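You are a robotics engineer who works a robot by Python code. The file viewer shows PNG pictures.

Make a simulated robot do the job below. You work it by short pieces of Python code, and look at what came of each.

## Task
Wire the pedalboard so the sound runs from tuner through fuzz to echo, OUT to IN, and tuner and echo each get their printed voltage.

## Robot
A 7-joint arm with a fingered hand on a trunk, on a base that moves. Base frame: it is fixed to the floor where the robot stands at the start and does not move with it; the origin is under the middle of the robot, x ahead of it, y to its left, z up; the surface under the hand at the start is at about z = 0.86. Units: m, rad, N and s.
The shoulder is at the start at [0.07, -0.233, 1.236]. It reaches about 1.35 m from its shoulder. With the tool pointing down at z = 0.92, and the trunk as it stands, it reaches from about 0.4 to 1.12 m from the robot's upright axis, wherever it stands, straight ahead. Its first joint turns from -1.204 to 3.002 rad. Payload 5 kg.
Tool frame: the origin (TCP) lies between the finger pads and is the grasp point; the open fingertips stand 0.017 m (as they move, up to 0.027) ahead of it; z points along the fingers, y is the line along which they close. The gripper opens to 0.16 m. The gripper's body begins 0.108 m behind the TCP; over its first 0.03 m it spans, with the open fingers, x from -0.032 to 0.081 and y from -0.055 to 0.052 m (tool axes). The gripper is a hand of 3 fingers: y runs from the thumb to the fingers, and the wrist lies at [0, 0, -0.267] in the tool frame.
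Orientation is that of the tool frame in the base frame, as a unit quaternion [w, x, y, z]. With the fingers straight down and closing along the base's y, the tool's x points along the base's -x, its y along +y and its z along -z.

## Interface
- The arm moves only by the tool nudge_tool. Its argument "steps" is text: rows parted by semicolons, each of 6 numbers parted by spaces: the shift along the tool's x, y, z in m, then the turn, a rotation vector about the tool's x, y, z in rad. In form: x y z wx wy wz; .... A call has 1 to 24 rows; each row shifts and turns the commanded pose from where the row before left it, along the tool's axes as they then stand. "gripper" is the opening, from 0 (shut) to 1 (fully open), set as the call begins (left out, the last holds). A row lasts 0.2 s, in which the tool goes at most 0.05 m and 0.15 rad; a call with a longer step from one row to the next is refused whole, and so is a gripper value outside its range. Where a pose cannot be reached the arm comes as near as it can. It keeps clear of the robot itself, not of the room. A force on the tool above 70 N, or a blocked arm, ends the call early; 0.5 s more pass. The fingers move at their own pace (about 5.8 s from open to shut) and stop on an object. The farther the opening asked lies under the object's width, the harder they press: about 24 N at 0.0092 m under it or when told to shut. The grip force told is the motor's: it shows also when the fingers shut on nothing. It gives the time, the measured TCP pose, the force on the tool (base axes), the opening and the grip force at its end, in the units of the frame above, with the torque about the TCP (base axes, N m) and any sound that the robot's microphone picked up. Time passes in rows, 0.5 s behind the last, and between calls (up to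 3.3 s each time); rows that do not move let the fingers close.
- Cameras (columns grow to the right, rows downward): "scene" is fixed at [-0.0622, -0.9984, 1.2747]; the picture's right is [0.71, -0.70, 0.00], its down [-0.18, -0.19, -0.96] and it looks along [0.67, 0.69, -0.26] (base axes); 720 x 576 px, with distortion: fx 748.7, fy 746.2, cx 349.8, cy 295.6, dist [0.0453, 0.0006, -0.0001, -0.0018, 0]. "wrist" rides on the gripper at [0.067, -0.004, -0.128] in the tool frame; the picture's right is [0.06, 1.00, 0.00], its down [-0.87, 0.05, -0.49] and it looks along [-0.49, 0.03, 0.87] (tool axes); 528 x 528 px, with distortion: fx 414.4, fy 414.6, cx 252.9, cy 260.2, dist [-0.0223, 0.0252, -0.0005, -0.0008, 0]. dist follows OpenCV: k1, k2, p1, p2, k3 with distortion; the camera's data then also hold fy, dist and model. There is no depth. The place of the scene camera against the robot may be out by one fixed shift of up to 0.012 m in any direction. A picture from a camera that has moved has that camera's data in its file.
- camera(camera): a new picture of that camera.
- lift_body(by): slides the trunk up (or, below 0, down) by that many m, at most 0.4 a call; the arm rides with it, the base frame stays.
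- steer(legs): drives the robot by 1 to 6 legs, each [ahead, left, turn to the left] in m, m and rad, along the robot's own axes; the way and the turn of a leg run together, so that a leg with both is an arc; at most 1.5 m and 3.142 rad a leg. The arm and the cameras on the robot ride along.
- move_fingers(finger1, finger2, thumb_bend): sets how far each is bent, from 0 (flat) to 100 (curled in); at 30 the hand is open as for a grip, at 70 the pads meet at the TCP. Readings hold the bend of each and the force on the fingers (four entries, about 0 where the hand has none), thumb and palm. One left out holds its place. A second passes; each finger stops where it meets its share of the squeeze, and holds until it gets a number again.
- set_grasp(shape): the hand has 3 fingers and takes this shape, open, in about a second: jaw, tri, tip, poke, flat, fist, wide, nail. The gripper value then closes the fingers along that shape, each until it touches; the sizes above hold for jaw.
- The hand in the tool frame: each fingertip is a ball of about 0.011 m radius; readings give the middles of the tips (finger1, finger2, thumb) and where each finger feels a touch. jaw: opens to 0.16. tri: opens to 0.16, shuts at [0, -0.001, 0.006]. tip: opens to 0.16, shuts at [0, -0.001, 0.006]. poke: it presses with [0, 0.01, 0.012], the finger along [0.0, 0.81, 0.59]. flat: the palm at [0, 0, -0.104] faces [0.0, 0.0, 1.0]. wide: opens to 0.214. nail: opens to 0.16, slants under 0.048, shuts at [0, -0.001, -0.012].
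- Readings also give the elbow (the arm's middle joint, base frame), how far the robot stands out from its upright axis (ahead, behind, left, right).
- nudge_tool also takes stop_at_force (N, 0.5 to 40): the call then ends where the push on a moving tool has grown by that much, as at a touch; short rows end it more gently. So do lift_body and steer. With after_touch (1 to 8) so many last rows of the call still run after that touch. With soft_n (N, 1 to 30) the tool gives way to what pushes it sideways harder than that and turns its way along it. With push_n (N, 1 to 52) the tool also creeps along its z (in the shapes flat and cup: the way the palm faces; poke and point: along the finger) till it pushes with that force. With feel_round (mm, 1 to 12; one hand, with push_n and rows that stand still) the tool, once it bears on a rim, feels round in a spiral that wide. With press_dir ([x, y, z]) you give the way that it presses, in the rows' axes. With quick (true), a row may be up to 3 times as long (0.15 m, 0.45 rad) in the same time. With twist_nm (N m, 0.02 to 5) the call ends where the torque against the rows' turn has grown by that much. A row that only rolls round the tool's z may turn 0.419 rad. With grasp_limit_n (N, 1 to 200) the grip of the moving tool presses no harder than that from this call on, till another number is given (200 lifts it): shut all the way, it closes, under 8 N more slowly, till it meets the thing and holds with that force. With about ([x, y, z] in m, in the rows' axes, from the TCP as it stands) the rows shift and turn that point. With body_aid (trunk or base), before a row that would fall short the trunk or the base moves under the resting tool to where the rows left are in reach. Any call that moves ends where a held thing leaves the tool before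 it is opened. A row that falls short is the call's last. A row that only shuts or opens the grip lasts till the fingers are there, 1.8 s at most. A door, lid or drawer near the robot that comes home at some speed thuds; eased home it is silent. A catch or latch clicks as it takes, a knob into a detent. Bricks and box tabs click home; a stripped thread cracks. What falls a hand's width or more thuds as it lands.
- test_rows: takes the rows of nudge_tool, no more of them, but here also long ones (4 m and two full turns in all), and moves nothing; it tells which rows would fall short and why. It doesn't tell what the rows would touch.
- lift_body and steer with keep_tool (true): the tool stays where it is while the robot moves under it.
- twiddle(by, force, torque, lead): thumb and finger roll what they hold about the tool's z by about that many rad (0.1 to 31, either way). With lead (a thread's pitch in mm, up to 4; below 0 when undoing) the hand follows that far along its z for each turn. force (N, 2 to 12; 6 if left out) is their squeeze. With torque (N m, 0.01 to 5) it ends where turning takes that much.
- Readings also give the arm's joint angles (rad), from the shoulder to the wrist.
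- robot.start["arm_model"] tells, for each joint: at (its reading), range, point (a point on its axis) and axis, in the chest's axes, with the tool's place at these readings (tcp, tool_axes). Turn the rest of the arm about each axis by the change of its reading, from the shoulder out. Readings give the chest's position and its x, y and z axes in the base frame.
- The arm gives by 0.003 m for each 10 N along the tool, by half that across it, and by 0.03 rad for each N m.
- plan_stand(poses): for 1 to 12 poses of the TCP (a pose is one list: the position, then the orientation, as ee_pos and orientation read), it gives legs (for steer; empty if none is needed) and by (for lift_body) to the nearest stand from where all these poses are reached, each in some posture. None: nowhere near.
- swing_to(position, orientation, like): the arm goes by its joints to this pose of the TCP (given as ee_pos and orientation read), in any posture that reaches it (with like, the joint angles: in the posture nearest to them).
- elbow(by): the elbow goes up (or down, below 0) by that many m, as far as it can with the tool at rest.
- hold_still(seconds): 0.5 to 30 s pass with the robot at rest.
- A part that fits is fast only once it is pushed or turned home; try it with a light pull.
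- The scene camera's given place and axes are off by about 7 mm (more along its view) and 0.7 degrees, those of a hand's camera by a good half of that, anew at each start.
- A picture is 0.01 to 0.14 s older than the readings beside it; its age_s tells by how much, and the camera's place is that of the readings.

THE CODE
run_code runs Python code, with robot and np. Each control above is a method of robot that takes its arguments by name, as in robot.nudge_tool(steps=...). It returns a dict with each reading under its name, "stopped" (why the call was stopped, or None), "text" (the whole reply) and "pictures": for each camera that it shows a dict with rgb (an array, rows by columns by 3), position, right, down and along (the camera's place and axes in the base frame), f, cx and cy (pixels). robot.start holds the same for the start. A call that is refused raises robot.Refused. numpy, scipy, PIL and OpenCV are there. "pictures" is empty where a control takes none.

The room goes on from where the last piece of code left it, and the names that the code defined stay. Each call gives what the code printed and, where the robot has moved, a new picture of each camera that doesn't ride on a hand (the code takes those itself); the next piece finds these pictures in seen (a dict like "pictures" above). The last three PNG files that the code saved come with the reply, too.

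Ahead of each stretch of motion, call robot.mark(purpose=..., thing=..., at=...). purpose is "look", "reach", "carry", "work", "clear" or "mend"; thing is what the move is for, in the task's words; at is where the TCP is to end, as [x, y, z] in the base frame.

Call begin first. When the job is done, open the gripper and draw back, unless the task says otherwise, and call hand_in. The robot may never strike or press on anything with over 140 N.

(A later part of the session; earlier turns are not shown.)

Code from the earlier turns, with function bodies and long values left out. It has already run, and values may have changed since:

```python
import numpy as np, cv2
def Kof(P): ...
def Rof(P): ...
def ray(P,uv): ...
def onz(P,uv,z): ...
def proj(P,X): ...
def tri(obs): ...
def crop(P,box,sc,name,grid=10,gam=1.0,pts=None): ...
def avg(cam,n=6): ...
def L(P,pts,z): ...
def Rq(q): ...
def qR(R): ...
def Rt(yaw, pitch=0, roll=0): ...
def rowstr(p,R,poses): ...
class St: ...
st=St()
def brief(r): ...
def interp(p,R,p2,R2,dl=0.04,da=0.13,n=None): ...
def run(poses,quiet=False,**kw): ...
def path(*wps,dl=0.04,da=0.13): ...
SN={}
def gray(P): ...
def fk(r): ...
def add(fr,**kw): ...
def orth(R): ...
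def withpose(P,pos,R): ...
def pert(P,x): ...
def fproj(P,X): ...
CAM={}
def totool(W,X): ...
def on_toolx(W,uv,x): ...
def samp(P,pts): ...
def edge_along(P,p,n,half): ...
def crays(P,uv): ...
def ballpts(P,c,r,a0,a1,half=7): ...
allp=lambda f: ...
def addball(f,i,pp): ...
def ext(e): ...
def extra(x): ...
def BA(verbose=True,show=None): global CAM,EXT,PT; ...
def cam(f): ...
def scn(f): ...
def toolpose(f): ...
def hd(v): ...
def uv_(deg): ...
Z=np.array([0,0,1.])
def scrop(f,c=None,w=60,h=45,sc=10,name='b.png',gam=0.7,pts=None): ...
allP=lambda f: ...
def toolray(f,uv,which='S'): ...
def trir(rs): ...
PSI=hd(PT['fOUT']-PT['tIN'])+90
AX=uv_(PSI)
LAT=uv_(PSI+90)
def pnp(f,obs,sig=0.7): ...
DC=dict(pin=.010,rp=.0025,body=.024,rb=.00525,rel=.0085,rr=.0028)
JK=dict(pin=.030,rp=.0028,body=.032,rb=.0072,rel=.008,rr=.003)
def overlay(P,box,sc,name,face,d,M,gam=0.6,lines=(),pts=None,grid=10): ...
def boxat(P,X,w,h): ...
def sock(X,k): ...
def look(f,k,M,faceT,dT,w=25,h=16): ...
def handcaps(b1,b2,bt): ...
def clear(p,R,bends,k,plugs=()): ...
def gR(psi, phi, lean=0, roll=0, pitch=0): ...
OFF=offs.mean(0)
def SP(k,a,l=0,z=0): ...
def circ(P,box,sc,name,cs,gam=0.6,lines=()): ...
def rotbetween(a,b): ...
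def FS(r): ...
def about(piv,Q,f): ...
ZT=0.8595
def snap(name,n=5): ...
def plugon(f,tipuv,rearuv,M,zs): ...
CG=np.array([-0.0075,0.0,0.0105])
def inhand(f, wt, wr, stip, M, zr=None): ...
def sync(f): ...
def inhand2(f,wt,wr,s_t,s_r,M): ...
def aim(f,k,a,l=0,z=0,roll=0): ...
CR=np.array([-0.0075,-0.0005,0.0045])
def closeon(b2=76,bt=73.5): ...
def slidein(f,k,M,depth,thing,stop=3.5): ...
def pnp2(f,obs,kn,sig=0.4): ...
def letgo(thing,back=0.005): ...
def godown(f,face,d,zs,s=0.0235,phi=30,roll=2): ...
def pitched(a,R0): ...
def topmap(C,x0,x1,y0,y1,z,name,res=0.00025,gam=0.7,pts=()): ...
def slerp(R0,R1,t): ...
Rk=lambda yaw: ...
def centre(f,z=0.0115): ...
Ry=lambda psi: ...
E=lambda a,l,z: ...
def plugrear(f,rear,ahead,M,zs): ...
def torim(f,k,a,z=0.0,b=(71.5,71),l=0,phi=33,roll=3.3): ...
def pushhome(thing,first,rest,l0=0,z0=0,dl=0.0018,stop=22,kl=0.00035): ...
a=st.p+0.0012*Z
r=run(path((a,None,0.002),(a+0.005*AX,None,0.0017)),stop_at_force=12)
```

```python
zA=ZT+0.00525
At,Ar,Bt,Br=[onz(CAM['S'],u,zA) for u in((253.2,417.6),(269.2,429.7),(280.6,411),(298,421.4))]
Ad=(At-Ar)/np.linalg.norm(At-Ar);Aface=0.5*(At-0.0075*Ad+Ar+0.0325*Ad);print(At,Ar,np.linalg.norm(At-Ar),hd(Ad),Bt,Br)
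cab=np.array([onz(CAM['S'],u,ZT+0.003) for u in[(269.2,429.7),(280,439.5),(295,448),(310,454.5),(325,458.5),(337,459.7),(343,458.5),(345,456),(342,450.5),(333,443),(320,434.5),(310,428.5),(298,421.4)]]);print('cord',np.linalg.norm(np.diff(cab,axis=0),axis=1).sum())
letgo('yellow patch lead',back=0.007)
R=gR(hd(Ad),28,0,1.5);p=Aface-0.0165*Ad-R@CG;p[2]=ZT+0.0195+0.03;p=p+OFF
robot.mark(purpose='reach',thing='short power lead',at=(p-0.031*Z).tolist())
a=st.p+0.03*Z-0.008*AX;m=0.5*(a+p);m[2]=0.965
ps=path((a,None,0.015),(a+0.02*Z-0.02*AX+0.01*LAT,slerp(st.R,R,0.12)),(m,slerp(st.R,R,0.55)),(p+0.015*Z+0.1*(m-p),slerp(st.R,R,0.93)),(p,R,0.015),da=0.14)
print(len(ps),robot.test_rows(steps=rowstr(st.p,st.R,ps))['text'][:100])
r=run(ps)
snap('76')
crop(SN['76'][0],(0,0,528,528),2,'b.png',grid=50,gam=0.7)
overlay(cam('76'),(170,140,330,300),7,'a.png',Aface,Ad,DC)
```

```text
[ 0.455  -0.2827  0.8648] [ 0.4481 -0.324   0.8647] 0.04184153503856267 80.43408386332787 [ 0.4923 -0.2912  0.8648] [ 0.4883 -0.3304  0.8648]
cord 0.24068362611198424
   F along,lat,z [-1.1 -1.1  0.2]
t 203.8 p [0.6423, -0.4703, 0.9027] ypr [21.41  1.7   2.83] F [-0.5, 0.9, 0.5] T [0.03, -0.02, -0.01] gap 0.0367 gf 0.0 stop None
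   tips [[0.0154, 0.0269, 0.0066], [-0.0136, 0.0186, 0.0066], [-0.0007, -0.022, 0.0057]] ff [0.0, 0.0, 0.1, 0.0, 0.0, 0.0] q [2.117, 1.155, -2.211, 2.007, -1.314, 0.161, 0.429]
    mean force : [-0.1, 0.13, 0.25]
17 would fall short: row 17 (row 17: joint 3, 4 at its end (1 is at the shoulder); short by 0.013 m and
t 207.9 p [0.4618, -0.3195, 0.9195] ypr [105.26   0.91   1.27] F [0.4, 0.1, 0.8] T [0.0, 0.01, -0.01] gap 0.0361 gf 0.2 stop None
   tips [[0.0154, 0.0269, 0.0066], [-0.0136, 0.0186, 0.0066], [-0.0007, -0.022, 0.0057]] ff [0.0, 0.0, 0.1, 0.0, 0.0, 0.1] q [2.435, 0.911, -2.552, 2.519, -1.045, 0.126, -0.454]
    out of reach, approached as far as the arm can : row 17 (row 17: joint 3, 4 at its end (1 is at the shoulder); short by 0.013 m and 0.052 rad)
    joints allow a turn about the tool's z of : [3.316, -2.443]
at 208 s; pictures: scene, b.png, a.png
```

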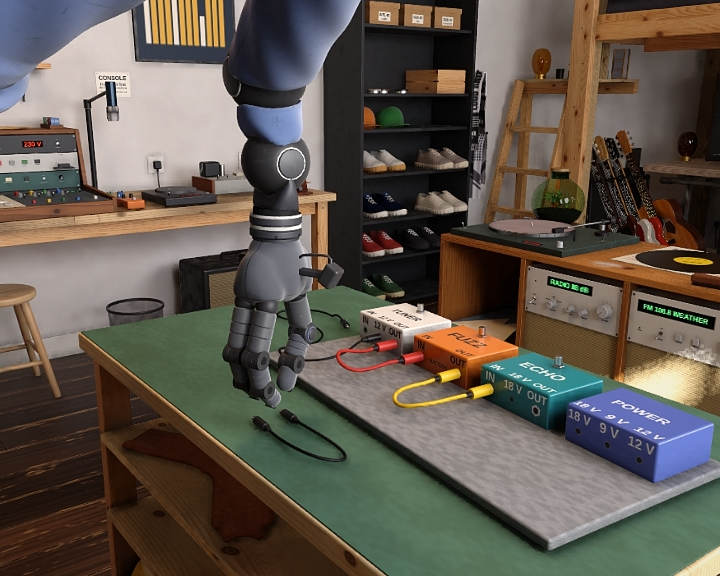

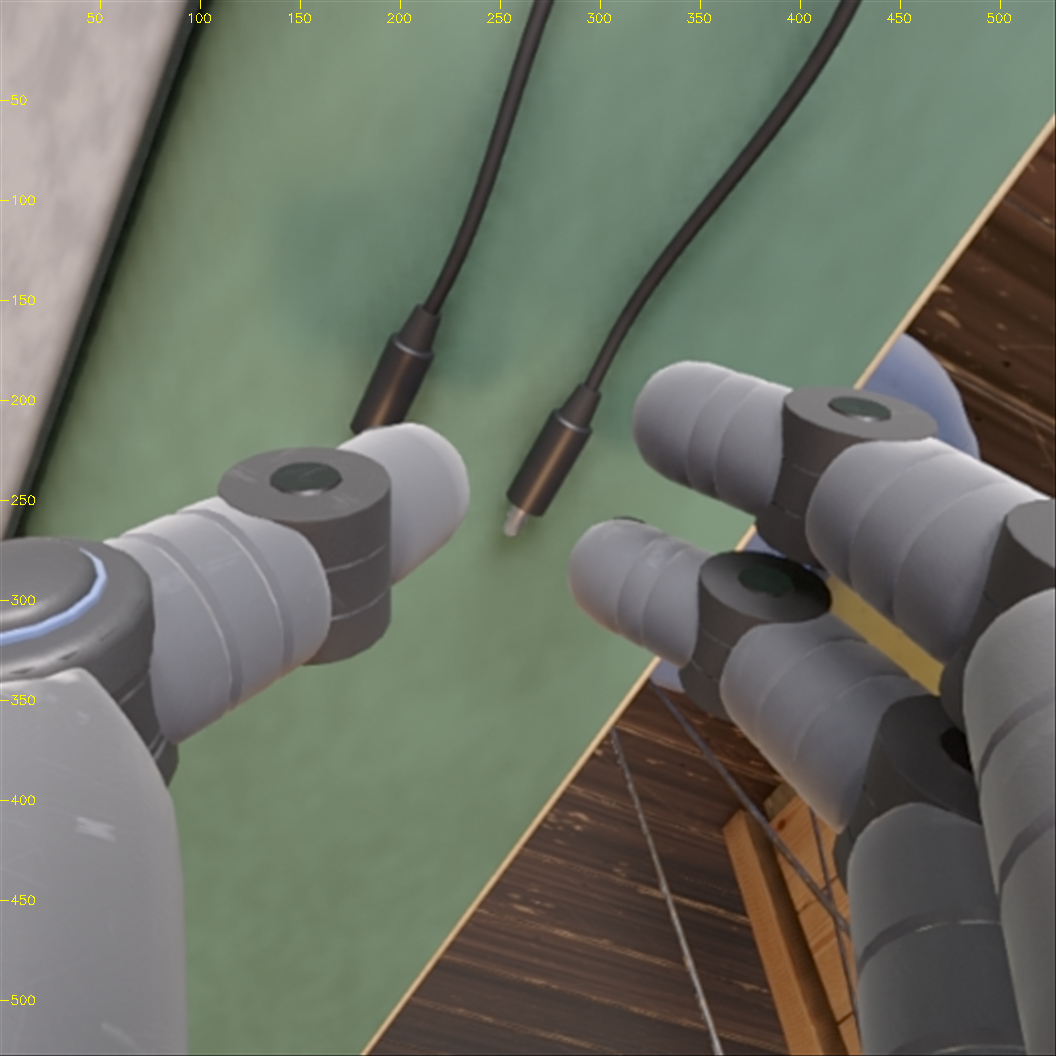

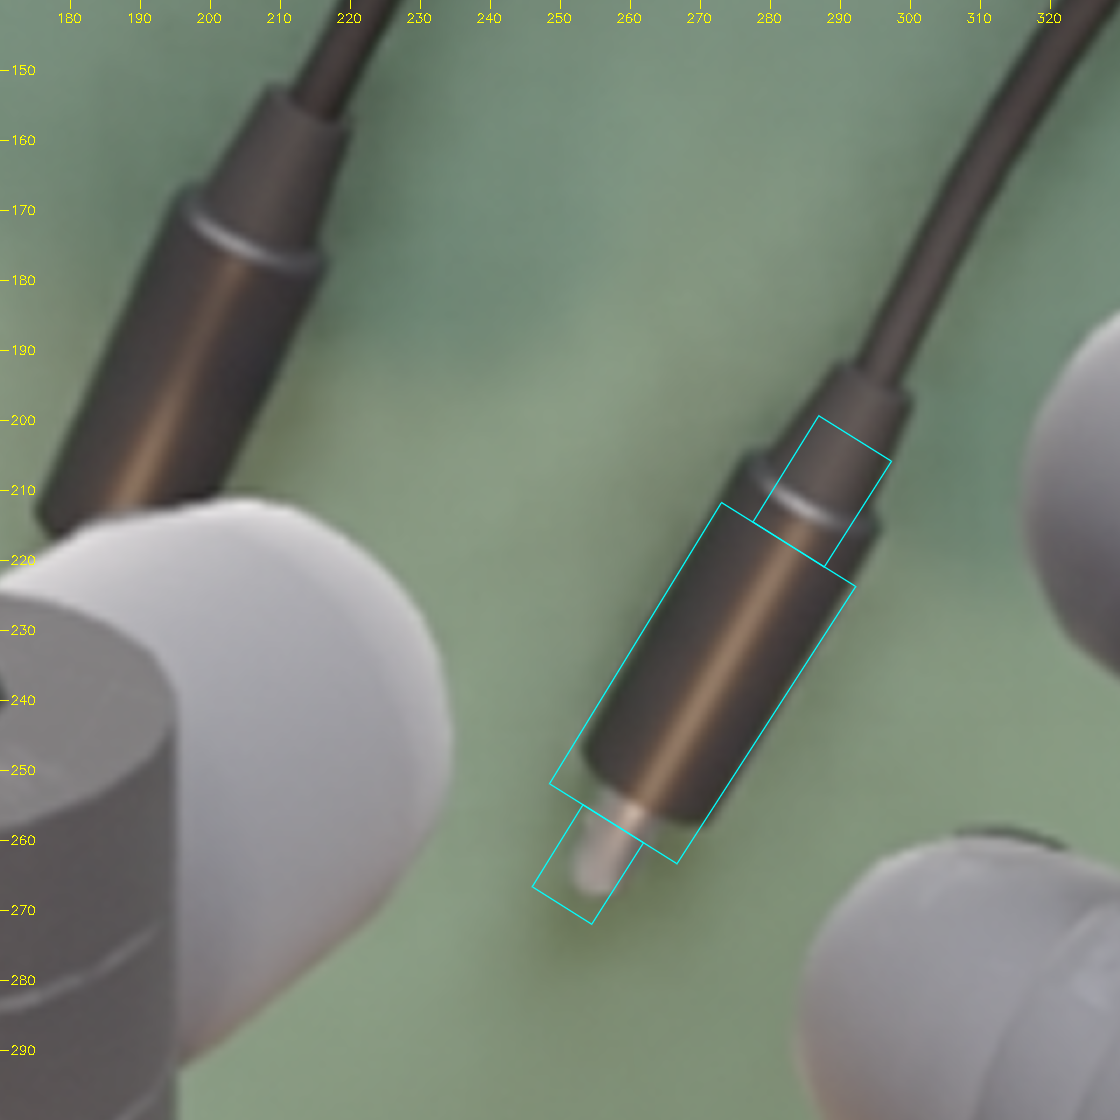

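```python
print(st.last['text'][:1500])
t=robot.test_rows(steps='0 0 0 0 0 0');print(t['text'])
print(st.p,st.last['ee_pos'],np.array(st.last['ee_pos'])+np.array(st.last['fingertips'])@Rq(st.last['orientation']).T)
```

```text
time_s: 207.9
ee_pos: [0.4618, -0.3195, 0.9195]
orientation: [0.004, 0.795, -0.607, -0.013]
wrist_force: [0.4, 0.1, 0.8]
torque: [0.0, 0.01, -0.01]
finger_gap: 0.0361
gripper_force: 0.2
shape: fingers
bend: [62.0, 66.0, 65.0]
finger forces: [0.0, 0.0, 0.1, 0.0, 0.0, 0.1]
fingertips: [[0.0154, 0.0269, 0.0066], [-0.0136, 0.0186, 0.0066], [-0.0007, -0.022, 0.0057]]
joint angles: [2.435, 0.911, -2.552, 2.519, -1.045, 0.126, -0.454]
elbow: [0.3292, -0.6633, 1.4921]
out of reach, approached as far as the arm can: row 17 (row 17: joint 3, 4 at its end (1 is at the shoulder); short by 0.013 m and 0.052 rad)
joints allow a turn about the tool's z of: [3.316, -2.443]
trunk travel left (down, up): [-0.627, 0.313]
robot x, y, heading: [-0.0003, 0.0019, -0.0]
stands out: [0.54, 0.28, 0.28, 0.766]
chest position: [0.0032, -0.0056, 1.2375]
chest axes: [[1.0, 0.0, -0.0032], [0.0001, 1.0, 0.0047], [0.0032, -0.0047, 1.0]]
every row is in reach
fingertips at the last pose, as now bent (base frame): [[0.438, -0.341, 0.912], [0.438, -0.31, 0.913], [0.482, -0.314, 0.913]]
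[ 0.4527 -0.3157  0.9106] [0.4618, -0.3195, 0.9195] [[ 0.4397 -0.3414  0.9133]
 [ 0.4401 -0.3112  0.9135]
 [ 0.4827 -0.313   0.9133]]
at 208 s; pictures: scene
```

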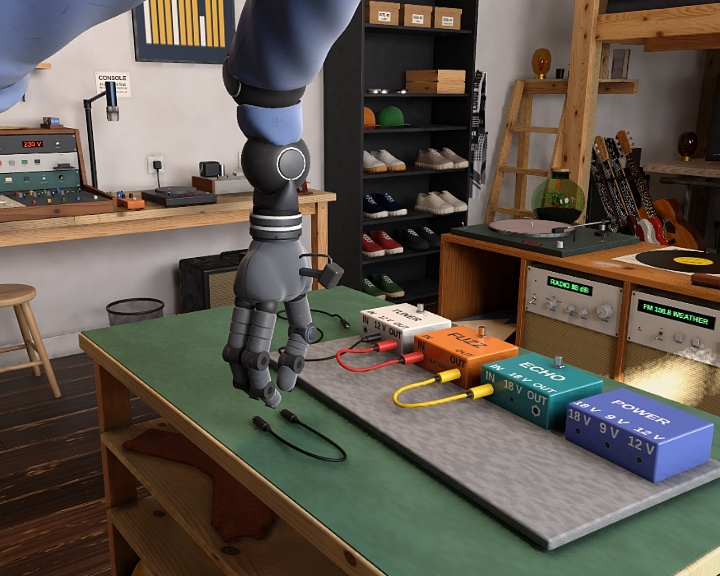

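```python
st.p=np.array([0.4605,-0.319,0.919]);st.R=Rq(st.last['orientation'])
Aface,Ad=plugon('76',(256.2,262.3),(295.2,193.8),DC,ZT)
def downrows(f,face,d,zs,s,phi,roll,lean=0):
    tp,tR=toolpose(f);R=gR(hd(d),phi,lean,roll);p=face-s*d-R@CG;p[2]=zs+0.0195;p=p+(st.p-tp);R=R@tR.T@st.R
    return path((p+0.012*Z,R,0.01),(p+0.003*Z,R,0.005),(p-0.005*Z,R,0.0009),da=0.09)
for roll in(1,2,3,4):
    ps=downrows('76',Aface,Ad,ZT,0.0165,28,roll);print(roll,ps[-1][0],robot.test_rows(steps=rowstr(st.p,st.R,ps))['text'][:700])
```

```text
len 39.4 of 40.0 heading 82.8 face [ 0.4525 -0.2955  0.8648]
1 [ 0.4513 -0.318   0.8753] would fall short: row 3 (row 3: joint 3, 4 at its end (1 is at the shoulder); short by 0.012 m and 0.035 rad; the last pose is in reach with the trunk moved by 0.05 m; with body_aid the robot looks for a place from which the rows are in reach)
fingertips at the last pose, as now bent (base frame): [[0.431, -0.342, 0.868], [0.428, -0.312, 0.869], [0.472, -0.311, 0.87]]
2 [ 0.4514 -0.3181  0.8753] every row is in reach
fingertips at the last pose, as now bent (base frame): [[0.431, -0.343, 0.869], [0.428, -0.312, 0.87], [0.471, -0.311, 0.869]]
3 [ 0.4516 -0.3181  0.8753] every row is in reach
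fingertips at the last pose, as now bent (base frame): [[0.431, -0.343, 0.869], [0.428, -0.312, 0.87], [0.471, -0.311, 0.869]]
4 [ 0.4518 -0.3181  0.8753] every row is in reach
fingertips at the last pose, as now bent (base frame): [[0.432, -0.342, 0.869], [0.429, -0.311, 0.871], [0.472, -0.311, 0.869]]
at 208 s; pictures: scene
```

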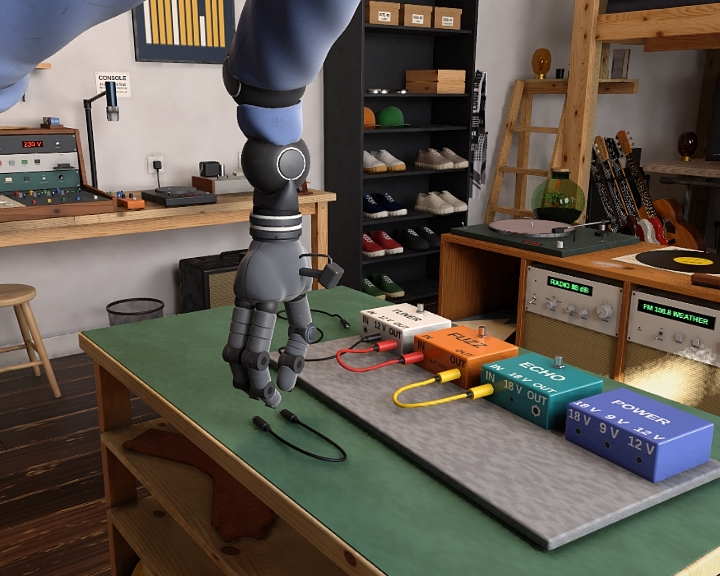

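```python
r=robot.lift_body(by=0.10,keep_tool=True);st.last=r;brief(r)
def cmdpose():
    t=robot.test_rows(steps='0 0 0 0 0 0')['text'];T=np.array(eval(t[t.index('[['):t.index(']]')+2]));R=Rq(st.last['orientation'])
    return (T-np.array(st.last['fingertips'])@R.T).mean(0),R
st.p,st.R=cmdpose();print(st.p)
snap('77')
overlay(cam('77'),(170,140,330,300),7,'a.png',Aface,Ad,DC)
```

```text
t 210.1 p [0.4617, -0.3198, 0.9194] ypr [105.27   0.81   1.2 ] F [-0.1, 0.3, 0.2] T [-0.01, 0.0, -0.01] gap 0.0361 gf 0.0 stop None
   tips [[0.0154, 0.0269, 0.0066], [-0.0136, 0.0186, 0.0066], [-0.0007, -0.022, 0.0057]] ff [0.0, 0.0, 0.0, 0.0, 0.1, 0.0] q [2.185, 0.904, -2.557, 2.47, -0.988, -0.096, -0.492]
[ 0.4613 -0.3193  0.9198]
at 210 s; pictures: scene, a.png
```

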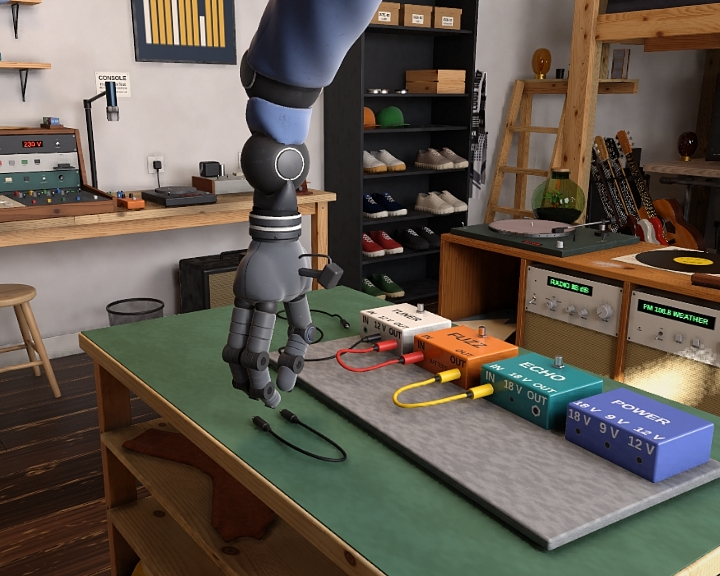

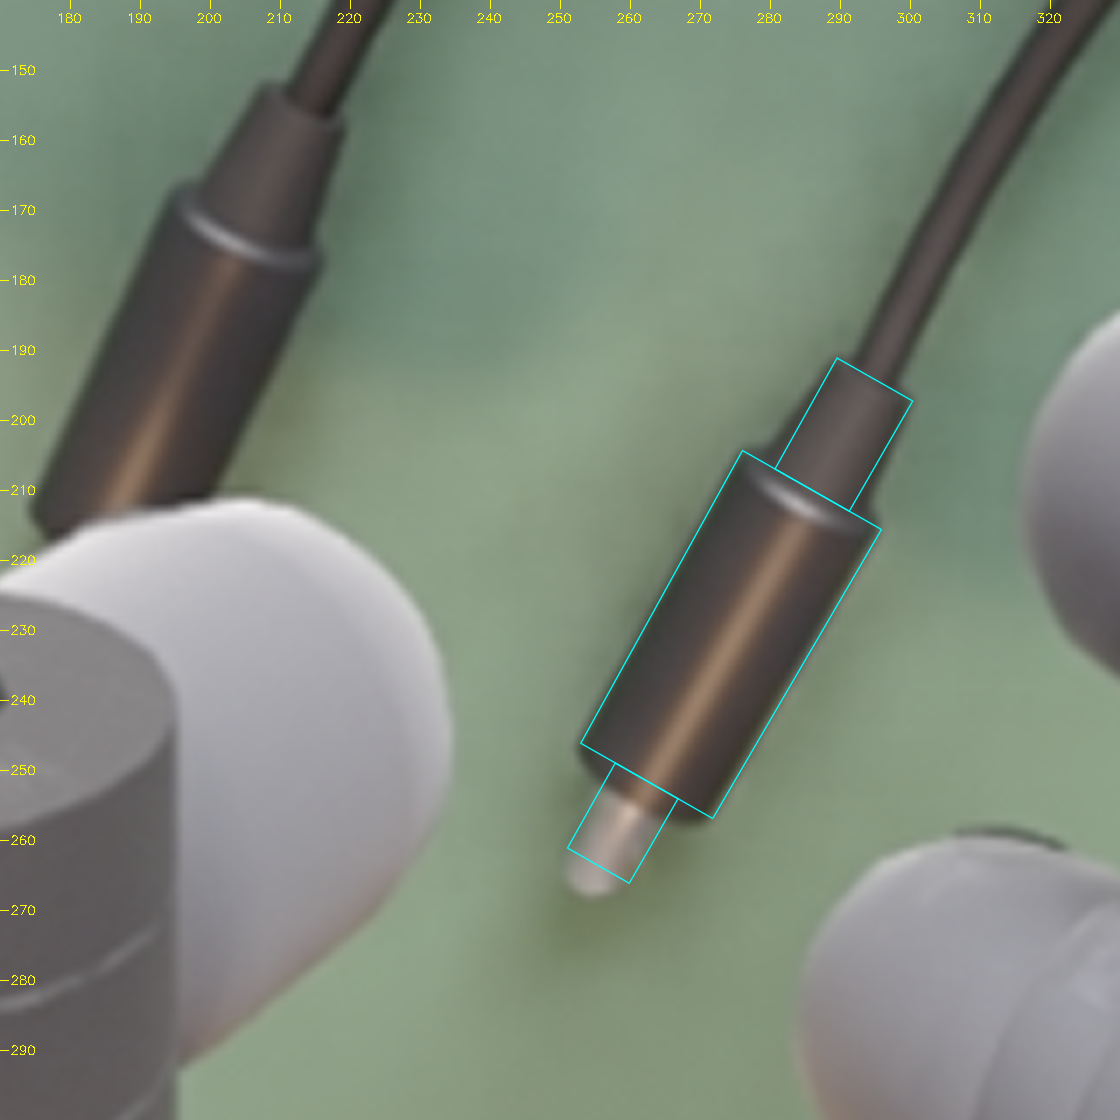

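```python
ps=downrows('77',Aface,Ad,ZT,0.017,29,1.2);t=robot.test_rows(steps=rowstr(st.p,st.R,ps))['text'];print(t[:200])
if t.startswith('every'):
    r=run(ps,stop_at_force=3.0)
    snap('78')
    overlay(cam('78'),(190,190,350,340),7,'a.png',Aface,Ad,DC,pts=centre('78',0.0135))
```

```text
every row is in reach
fingertips at the last pose, as now bent (base frame): [[0.433, -0.343, 0.87], [0.429, -0.312, 0.871], [0.473, -0.311, 0.871]]
t 213.9 p [0.4519, -0.3186, 0.8775] ypr [111.85   0.85   1.4 ] F [-0.9, -0.3, 2.1] T [-0.02, -0.02, -0.01] gap 0.0361 gf 1.1 stop stopped in row 14: the force on the tool changed by as much as was asked; the commanded pose now lies on the row's line, as far along as the tool got
   tips [[0.0154, 0.0269, 0.0066], [-0.0136, 0.0186, 0.0066], [-0.0007, -0.022, 0.0057]] ff [0.0, 0.0, 0.0, 0.0, 1.4, 0.0] q [1.864, 1.03, -2.241, 2.45, -1.189, -0.194, -0.621]
    touch : [None, None, [0.0068, -0.0248, 0.019]]
    joints allow a turn about the tool's z of : [3.491, -2.269]
    stopped in row 14 : the force on the tool changed by as much as was asked; the commanded pose now lies on the row's line, as far along as the tool got
at 214 s; pictures: scene, a.png
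```

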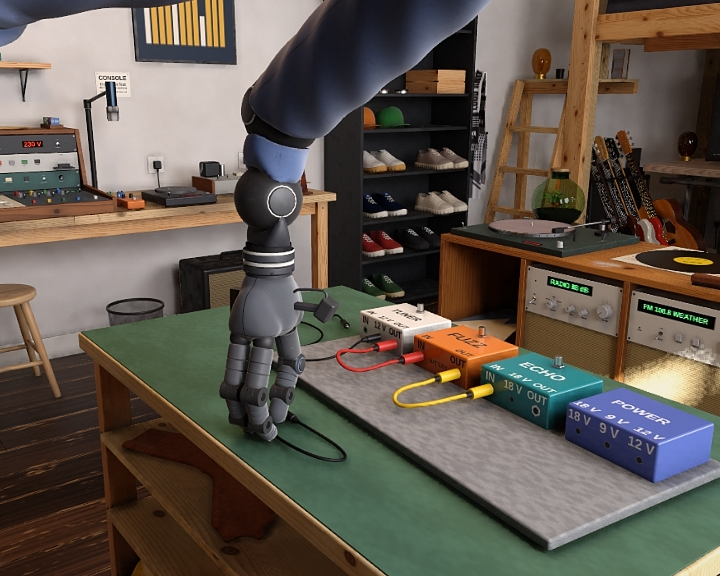

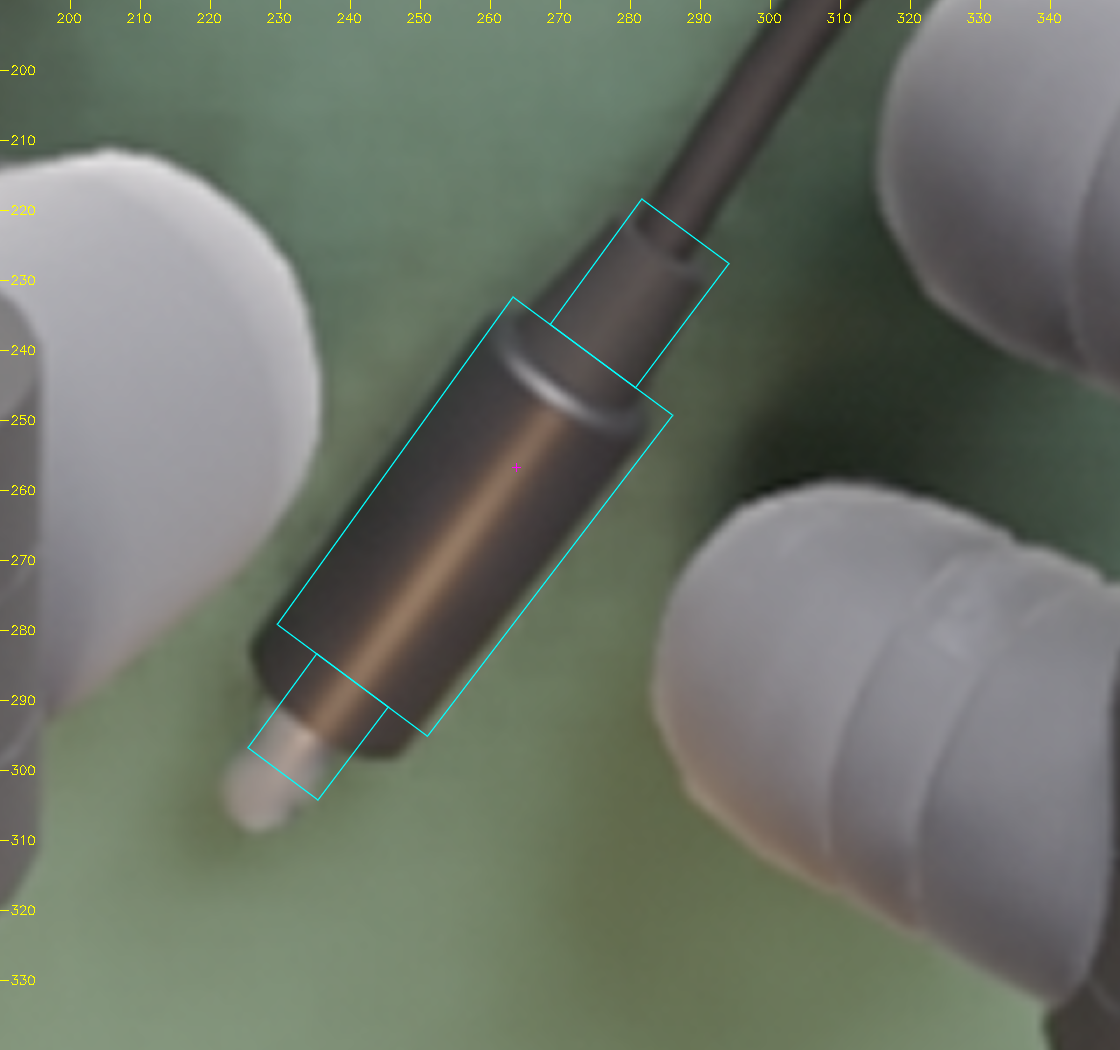

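```python
r=run(path((st.p-0.0016*Z-0.0008*st.R[:,1]+0.0005*Ad,None)),quiet=True);print(r['wrist_force'])
r=robot.move_fingers(finger2=73.5,thumb_bend=73);st.last=r;brief(r)
snap('79')
crop(SN['79'][0],(190,190,350,340),7,'a.png',gam=0.6)
Rd=lambda psi:gR(psi,35,0,1.2)
p0=st.p.copy()
ps=path((p0+0.012*Z,None,0.004),(p0+np.array([0.012,-0.01,0.045]),None,0.012),(np.array([0.50,-0.37,1.0]),Rd(62),0.028),(np.array([0.525,-0.39,1.1]),Rd(45),0.036),(np.array([0.54,-0.41,1.17]),Rd(32),0.04),(np.array([0.57,-0.48,1.21]),Rd(12),0.03),(np.array([0.6,-0.54,1.21]),Rd(-3),0.025))
print(len(ps),robot.test_rows(steps=rowstr(st.p,st.R,ps))['text'][:400])
```

```text
[0.5, -0.3, 3.0]
t 215.3 p [0.4529, -0.3185, 0.8784] ypr [112.01   0.82   1.24] F [0.5, 0.6, 3.2] T [0.01, -0.03, -0.01] gap 0.0243 gf 8.8 stop None
   tips [[0.0152, 0.0278, 0.0057], [-0.0145, 0.0084, 0.0041], [-0.0003, -0.0101, 0.0038]] ff [0.1, 7.9, 0.0, 0.1, 10.1, 0.0] q [1.861, 1.028, -2.239, 2.449, -1.187, -0.194, -0.623]
    mean force : [0.4, 0.22, 2.9]
    touch : [None, [-0.0093, 0.0033, 0.0141], [-0.0021, -0.005, 0.0114]]
frames used 3
23 would fall short: row 21, 22, 23 (row 21: joint 3, 5 at its end (1 is at the shoulder); short by 0.007 m and 0.035 rad; another posture of the arm reaches the last pose; with body_aid the robot looks for a place from which the rows are in reach)
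fingertips at the last pose, as now bent (base frame): [[0.571, -0.526, 1.207], [0.606, -0.526, 1.209], [0.603, -0.549, 1.209]]
at 215 s; pictures: scene, a.png
```

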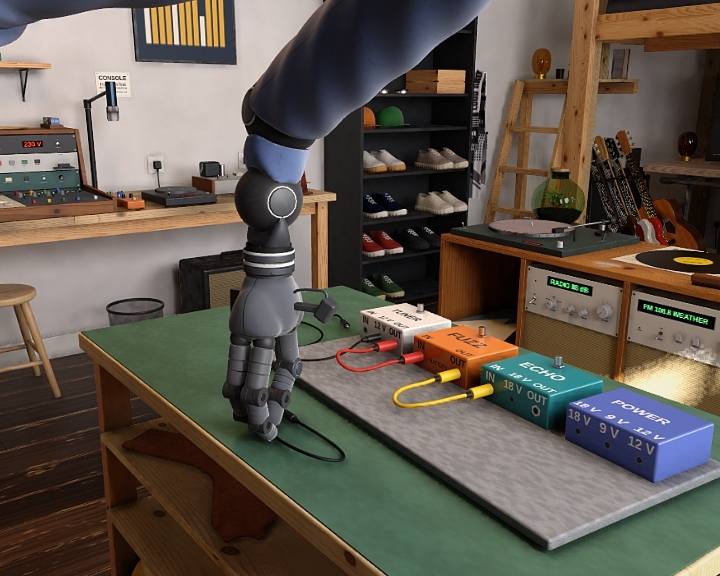

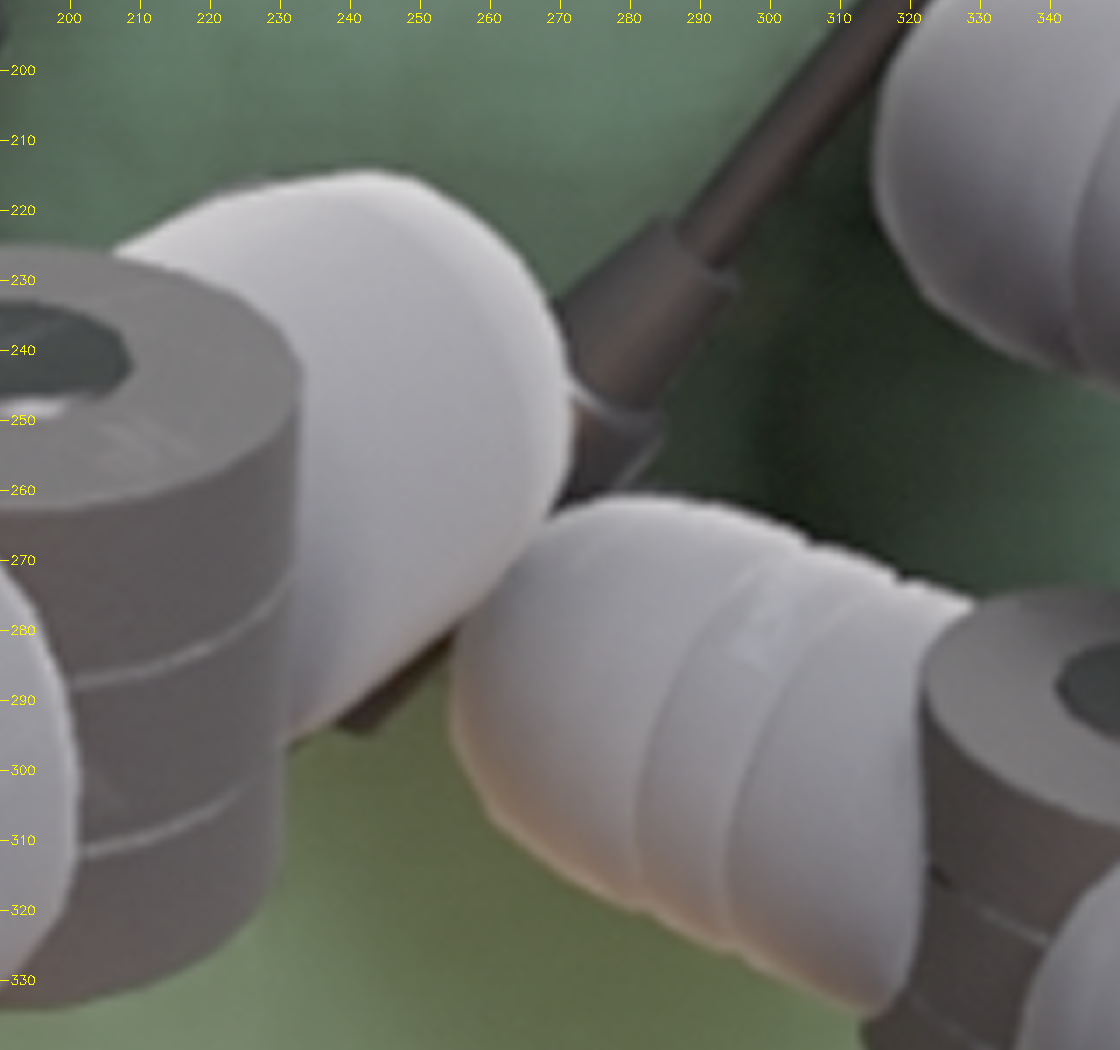

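```python
def tst(ps):
    t=robot.test_rows(steps=rowstr(st.p,st.R,ps))['text'];print(len(ps),t.split('\n')[0][:330]);return t.startswith('every')
Rd=lambda psi,roll=1.2:gR(psi,35,0,roll)
for z,roll in((1.17,1.2),(1.17,-6),(1.17,8)):
    ps=path((p0+0.012*Z,None,0.004),(p0+np.array([0.012,-0.01,0.045]),None,0.012),(np.array([0.50,-0.36,1.0]),Rd(62),0.03),(np.array([0.525,-0.39,1.11]),Rd(45),0.04),(np.array([0.54,-0.42,z]),Rd(32),0.04),(np.array([0.59,-0.5,z]),Rd(8,roll),0.033),(SP('p18',-5,10,(z-0.894)*1000),Rd(PSI,roll),0.03))
    tst(ps)
```

```text
Traceback (most recent call last):
  File "code110", line 6, in <module>
    tst(ps)
    ~~~^^^^
  File "code110", line 2, in tst
    t=robot.test_rows(steps=rowstr(st.p,st.R,ps))['text'];print(len(ps),t.split('\n')[0][:330]);return t.startswith('every')
      ~~~~~~~~~~~~~~~^^^^^^^^^^^^^^^^^^^^^^^^^^^^
Refused: the rows must be a list of 1 to 24 entries
at 215 s; pictures: none, as the robot has not moved
```

```python
for z,roll in((1.17,1.2),(1.17,-6),(1.17,8)):
    ps=path((p0+np.array([0.012,-0.01,0.045]),None),(np.array([0.50,-0.36,1.0]),Rd(62)),(np.array([0.525,-0.39,1.11]),Rd(45)),(np.array([0.54,-0.42,z]),Rd(32)),(np.array([0.59,-0.5,z]),Rd(8,roll)),(SP('p18',-5,10,(z-0.894)*1000),Rd(PSI,roll)),(SP('p18',-90,40,120),Rd(PSI)),(SP('e18',-50,0,14),Rd(PSI)),dl=0.07,da=0.3)
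    tst(ps)
for k in('p18','p12'):
    tst(path((p0+np.array([0.012,-0.01,0.045]),None),(SP(k,-50,0,50),Rd(PSI)),(SP(k,-25,0,6),Rd(PSI)),dl=0.05,da=0.2))
```

```text
15 every row is in reach
15 would fall short: row 9, 10 (row 9: joint 3, 5 at its end (1 is at the shoulder); short by 0.011 m and 0.035 rad; another posture of the arm reaches the last pose; with body_aid the robot looks for a place from which the rows are in reach)
15 every row is in reach
11 every row is in reach
11 every row is in reach
at 215 s; pictures: scene
```

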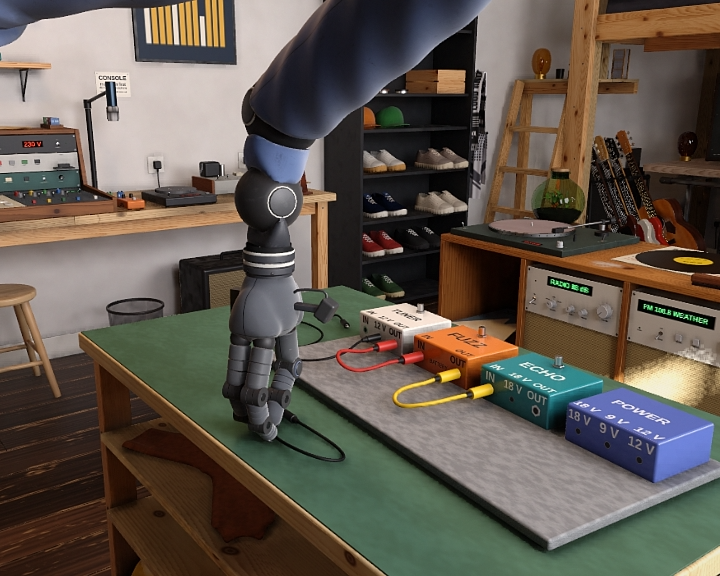

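```python
robot.mark(purpose='carry',thing='short power lead',at=SP('e18',-45,-4,14).tolist())
ps=path((p0+0.012*Z,None,0.004),(p0+np.array([0.012,-0.006,0.045]),None,0.012),(np.array([0.50,-0.34,1.0]),Rd(64),0.024),(np.array([0.52,-0.35,1.11]),Rd(48),0.03),(np.array([0.53,-0.375,1.16]),Rd(37),0.02),(np.array([0.54,-0.42,1.17]),Rd(28),0.012))
if tst(ps):
    r=run(ps)
    snap('80')
    crop(SN['80'][0],(0,0,528,528),2,'a.png',grid=50,gam=0.7)
    scrop('80',c=st.p-0.15*Z,w=110,h=150,sc=4)
```

```text
22 every row is in reach
t 220.2 p [0.5388, -0.4206, 1.1718] ypr [62.67  0.52  0.63] F [0.6, -0.4, 0.3] T [-0.01, -0.02, -0.02] gap 0.0246 gf 9.2 stop None
   tips [[0.0152, 0.0278, 0.0057], [-0.0148, 0.0066, 0.0039], [-0.0003, -0.0101, 0.0038]] ff [0.1, 9.2, 0.0, 0.0, 8.8, 0.0] q [2.581, 1.117, -2.332, 2.267, -1.461, 0.422, -0.084]
    touch : [None, [-0.0093, 0.0036, 0.0153], [-0.0045, -0.0042, 0.0092]]
    joints allow a turn about the tool's z of : [2.967, -2.793]
frames used 1
at 221 s; pictures: scene, a.png, b.png
```

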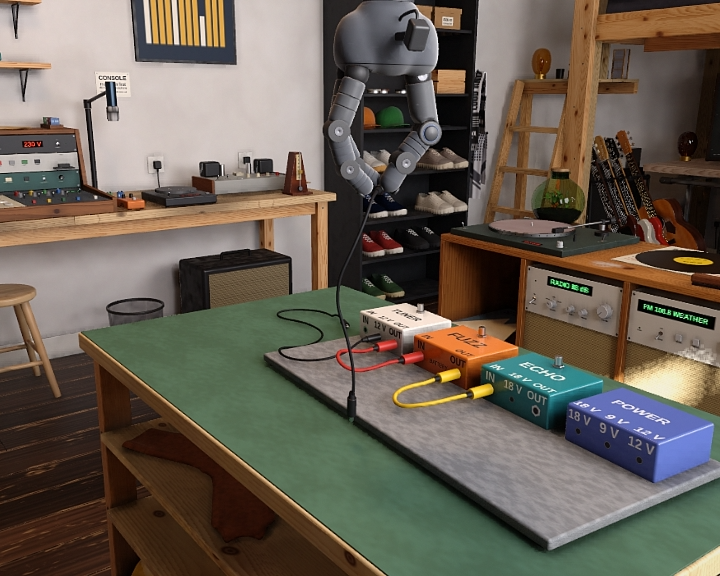

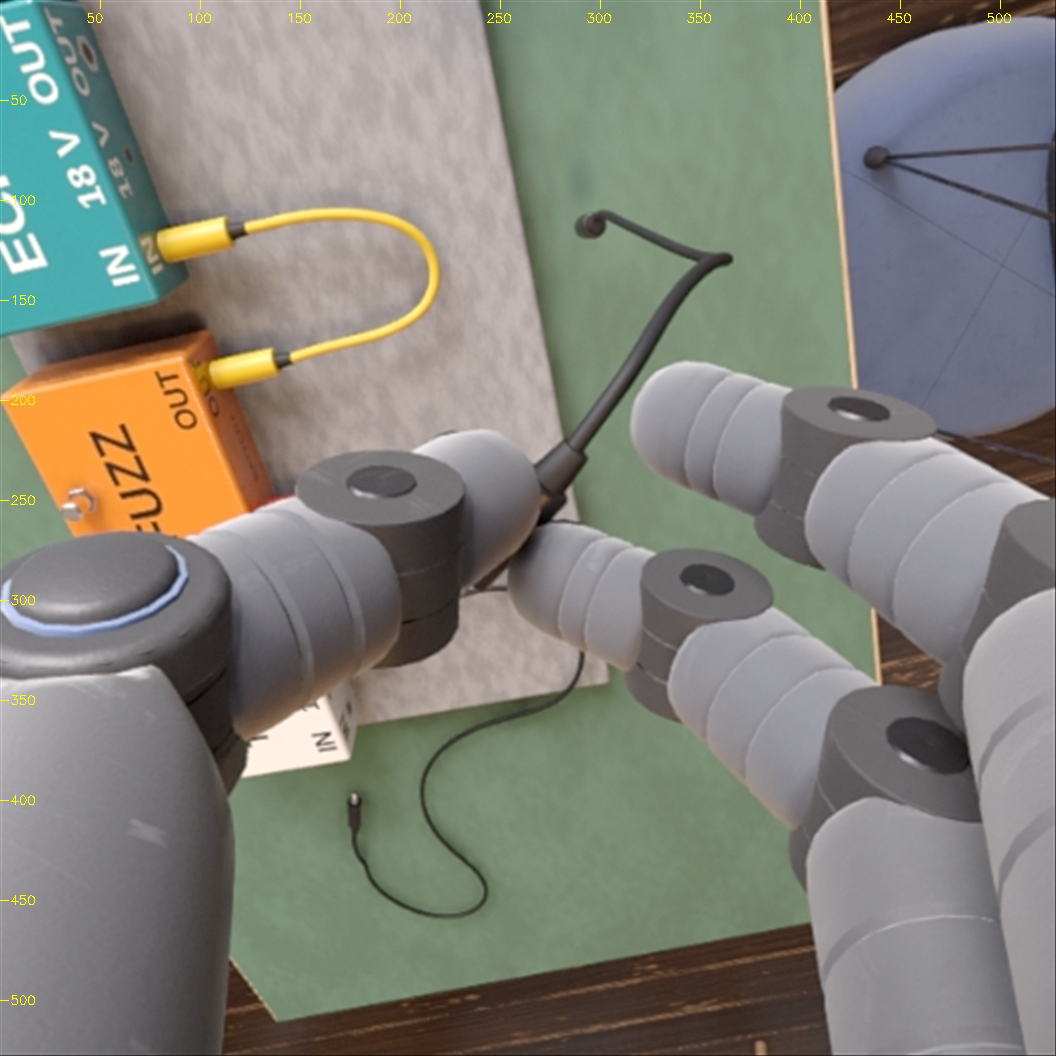

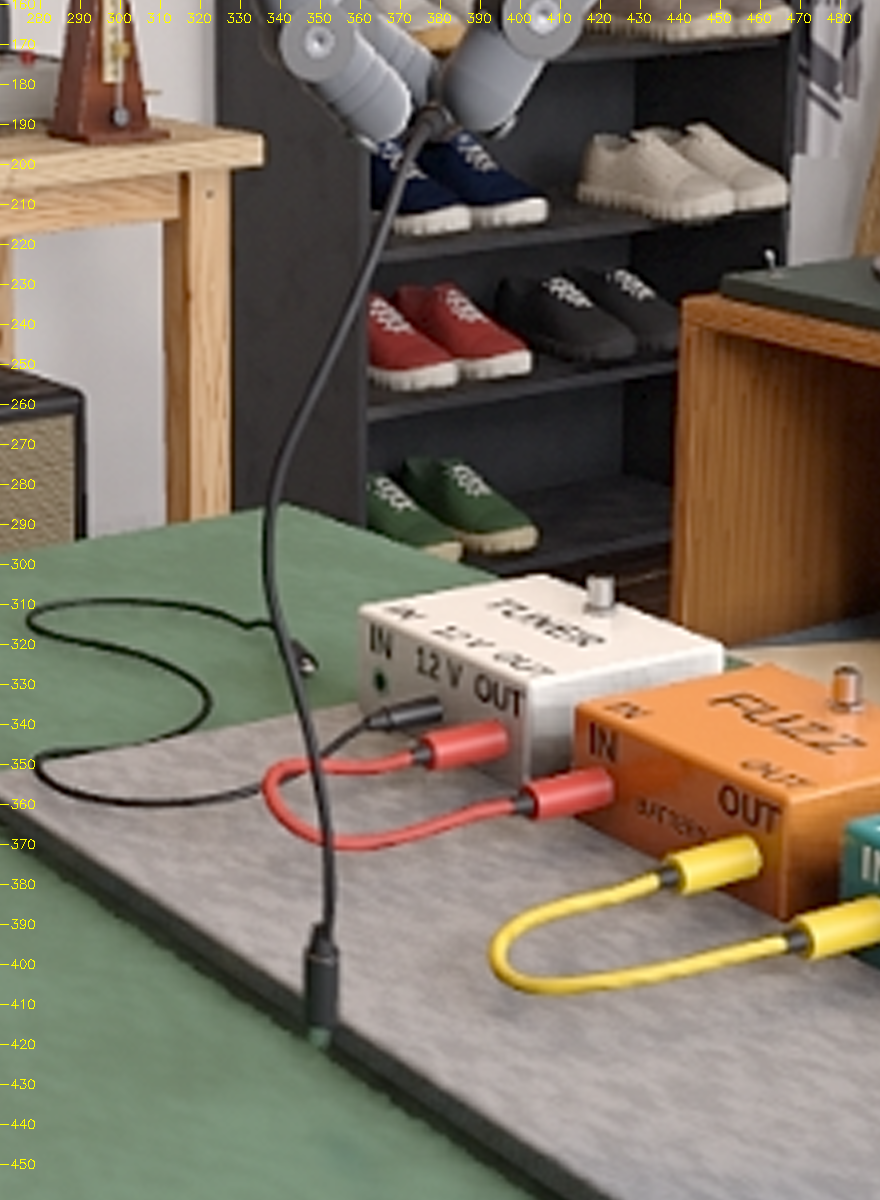

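```python
C=cam('80');tp,tR=toolpose('80')
X,e=tri([(C,(293,113)),(CAM['S'],(350.5,421))]);h=(X-tp)@np.array([uv_(28),uv_(118),Z]).T;print(X,e,h)
H=lambda a,l,z:SP('p18',a,l,z-20)-(h[0]*AX+h[1]*LAT+h[2]*Z)+OFF   # TCP that hangs the loose tip at (a,l), z above the board
print(H(-35,0,0),H(-35,0,15))
faceT=np.array([-0.0225,-0.0118,0.0128]);dT=np.array([-np.cos(np.radians(35)),-np.sin(np.radians(35)),0])
ps1=path((H(-130,90,16),Rd(8),0.022),(H(-50,12,14),Rd(-8),0.02),(H(-34,2,9),Rd(PSI),0.006))
tst(ps1)
pa,Ra=aim('80','e18',-22,0,0)
ps=path((ps1[-1][0],Rd(PSI)),(H(-38,1,-2),None),(H(-90,-8,-42),None),(H(-140,-10,-100),None),(H(-150,20,-170),None),(pa+0.04*Z-0.04*AX-0.03*LAT,Ra),(pa,Ra),dl=0.08,da=0.3);tst(ps)
print([sock(p,'p18') for p,_ in ps])
for a,b in((-22,(62,72,71)),(-4.5,(62,72,71)),(-4.5,(62,68,68))):
    print(a,clear(SP('e18',a)-Rd(PSI)@faceT,Rd(PSI),b,'e18',[(40,JK)]))
```

```text
[ 0.5076 -0.4026  0.8837] [1.2, 1.2] [-0.0211  0.0309 -0.2875]
[ 0.6394 -0.6427  1.1632] [ 0.6394 -0.6427  1.1782]
16 would fall short: row 4, 5, 6, 8 (row 4: joint 3, 5 at its end (1 is at the shoulder); short by 0.006 m and 0.017 rad; another posture of the arm reaches the last pose; with body_aid the robot looks for a place from which the rows are in reach)
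11 would fall short: row 2, 3, 4, 5, 6, 7, 8 (row 2: joint 3, 5 at its end (1 is at the shoulder); short by 0.009 m and 0.017 rad; another posture of the arm reaches the last pose; with body_aid the robot looks for a place from which the rows are in reach)
[array([-120.76,  116.9 ,  276.54]), array([-84.98,  67.85, 277.08]), array([-49.21,  18.79, 277.62]), array([-13.44, -30.26, 278.16]), array([-17.44, -31.26, 267.16]), array([-69.44, -40.26, 227.16]), array([-119.44,  -42.26,  169.16]), array([-129.44,  -12.26,   99.16]), array([-108.66,   29.25,   75.35]), array([-87.87,  70.75,  51.54]), array([-47.87, 100.75,  11.54])]
-22 {'box': (17.8, 'th'), 'board': (13.1, 'th'), 'plug40': (12.0, 'f2')}
-4.5 {'box': (1.8, 'th'), 'board': (13.1, 'th'), 'plug40': (8.9, 'f2')}
-4.5 {'box': (-0.6, 'th'), 'board': (13.0, 'th'), 'plug40': (4.5, 'f2')}
at 223 s; pictures: scene
```

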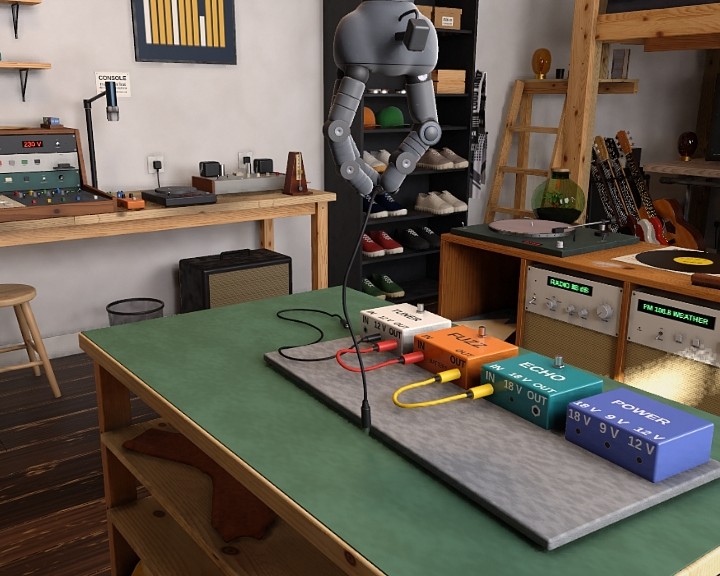

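```python
Ws=[robot.camera(camera='wrist')['pictures']['wrist']['rgb'].astype(np.float32) for i in range(14)]
Ss=[robot.camera(camera='scene')['pictures']['scene']['rgb'].astype(np.float32) for i in range(14)]
crop({'rgb':np.min(Ws,0)},(220,40,400,200),6,'a.png',gam=0.7)
crop({'rgb':np.min(Ss,0)},(310,360,410,460),9,'b.png',gam=0.7)
```

```text
at 223 s; pictures: a.png, b.png
```

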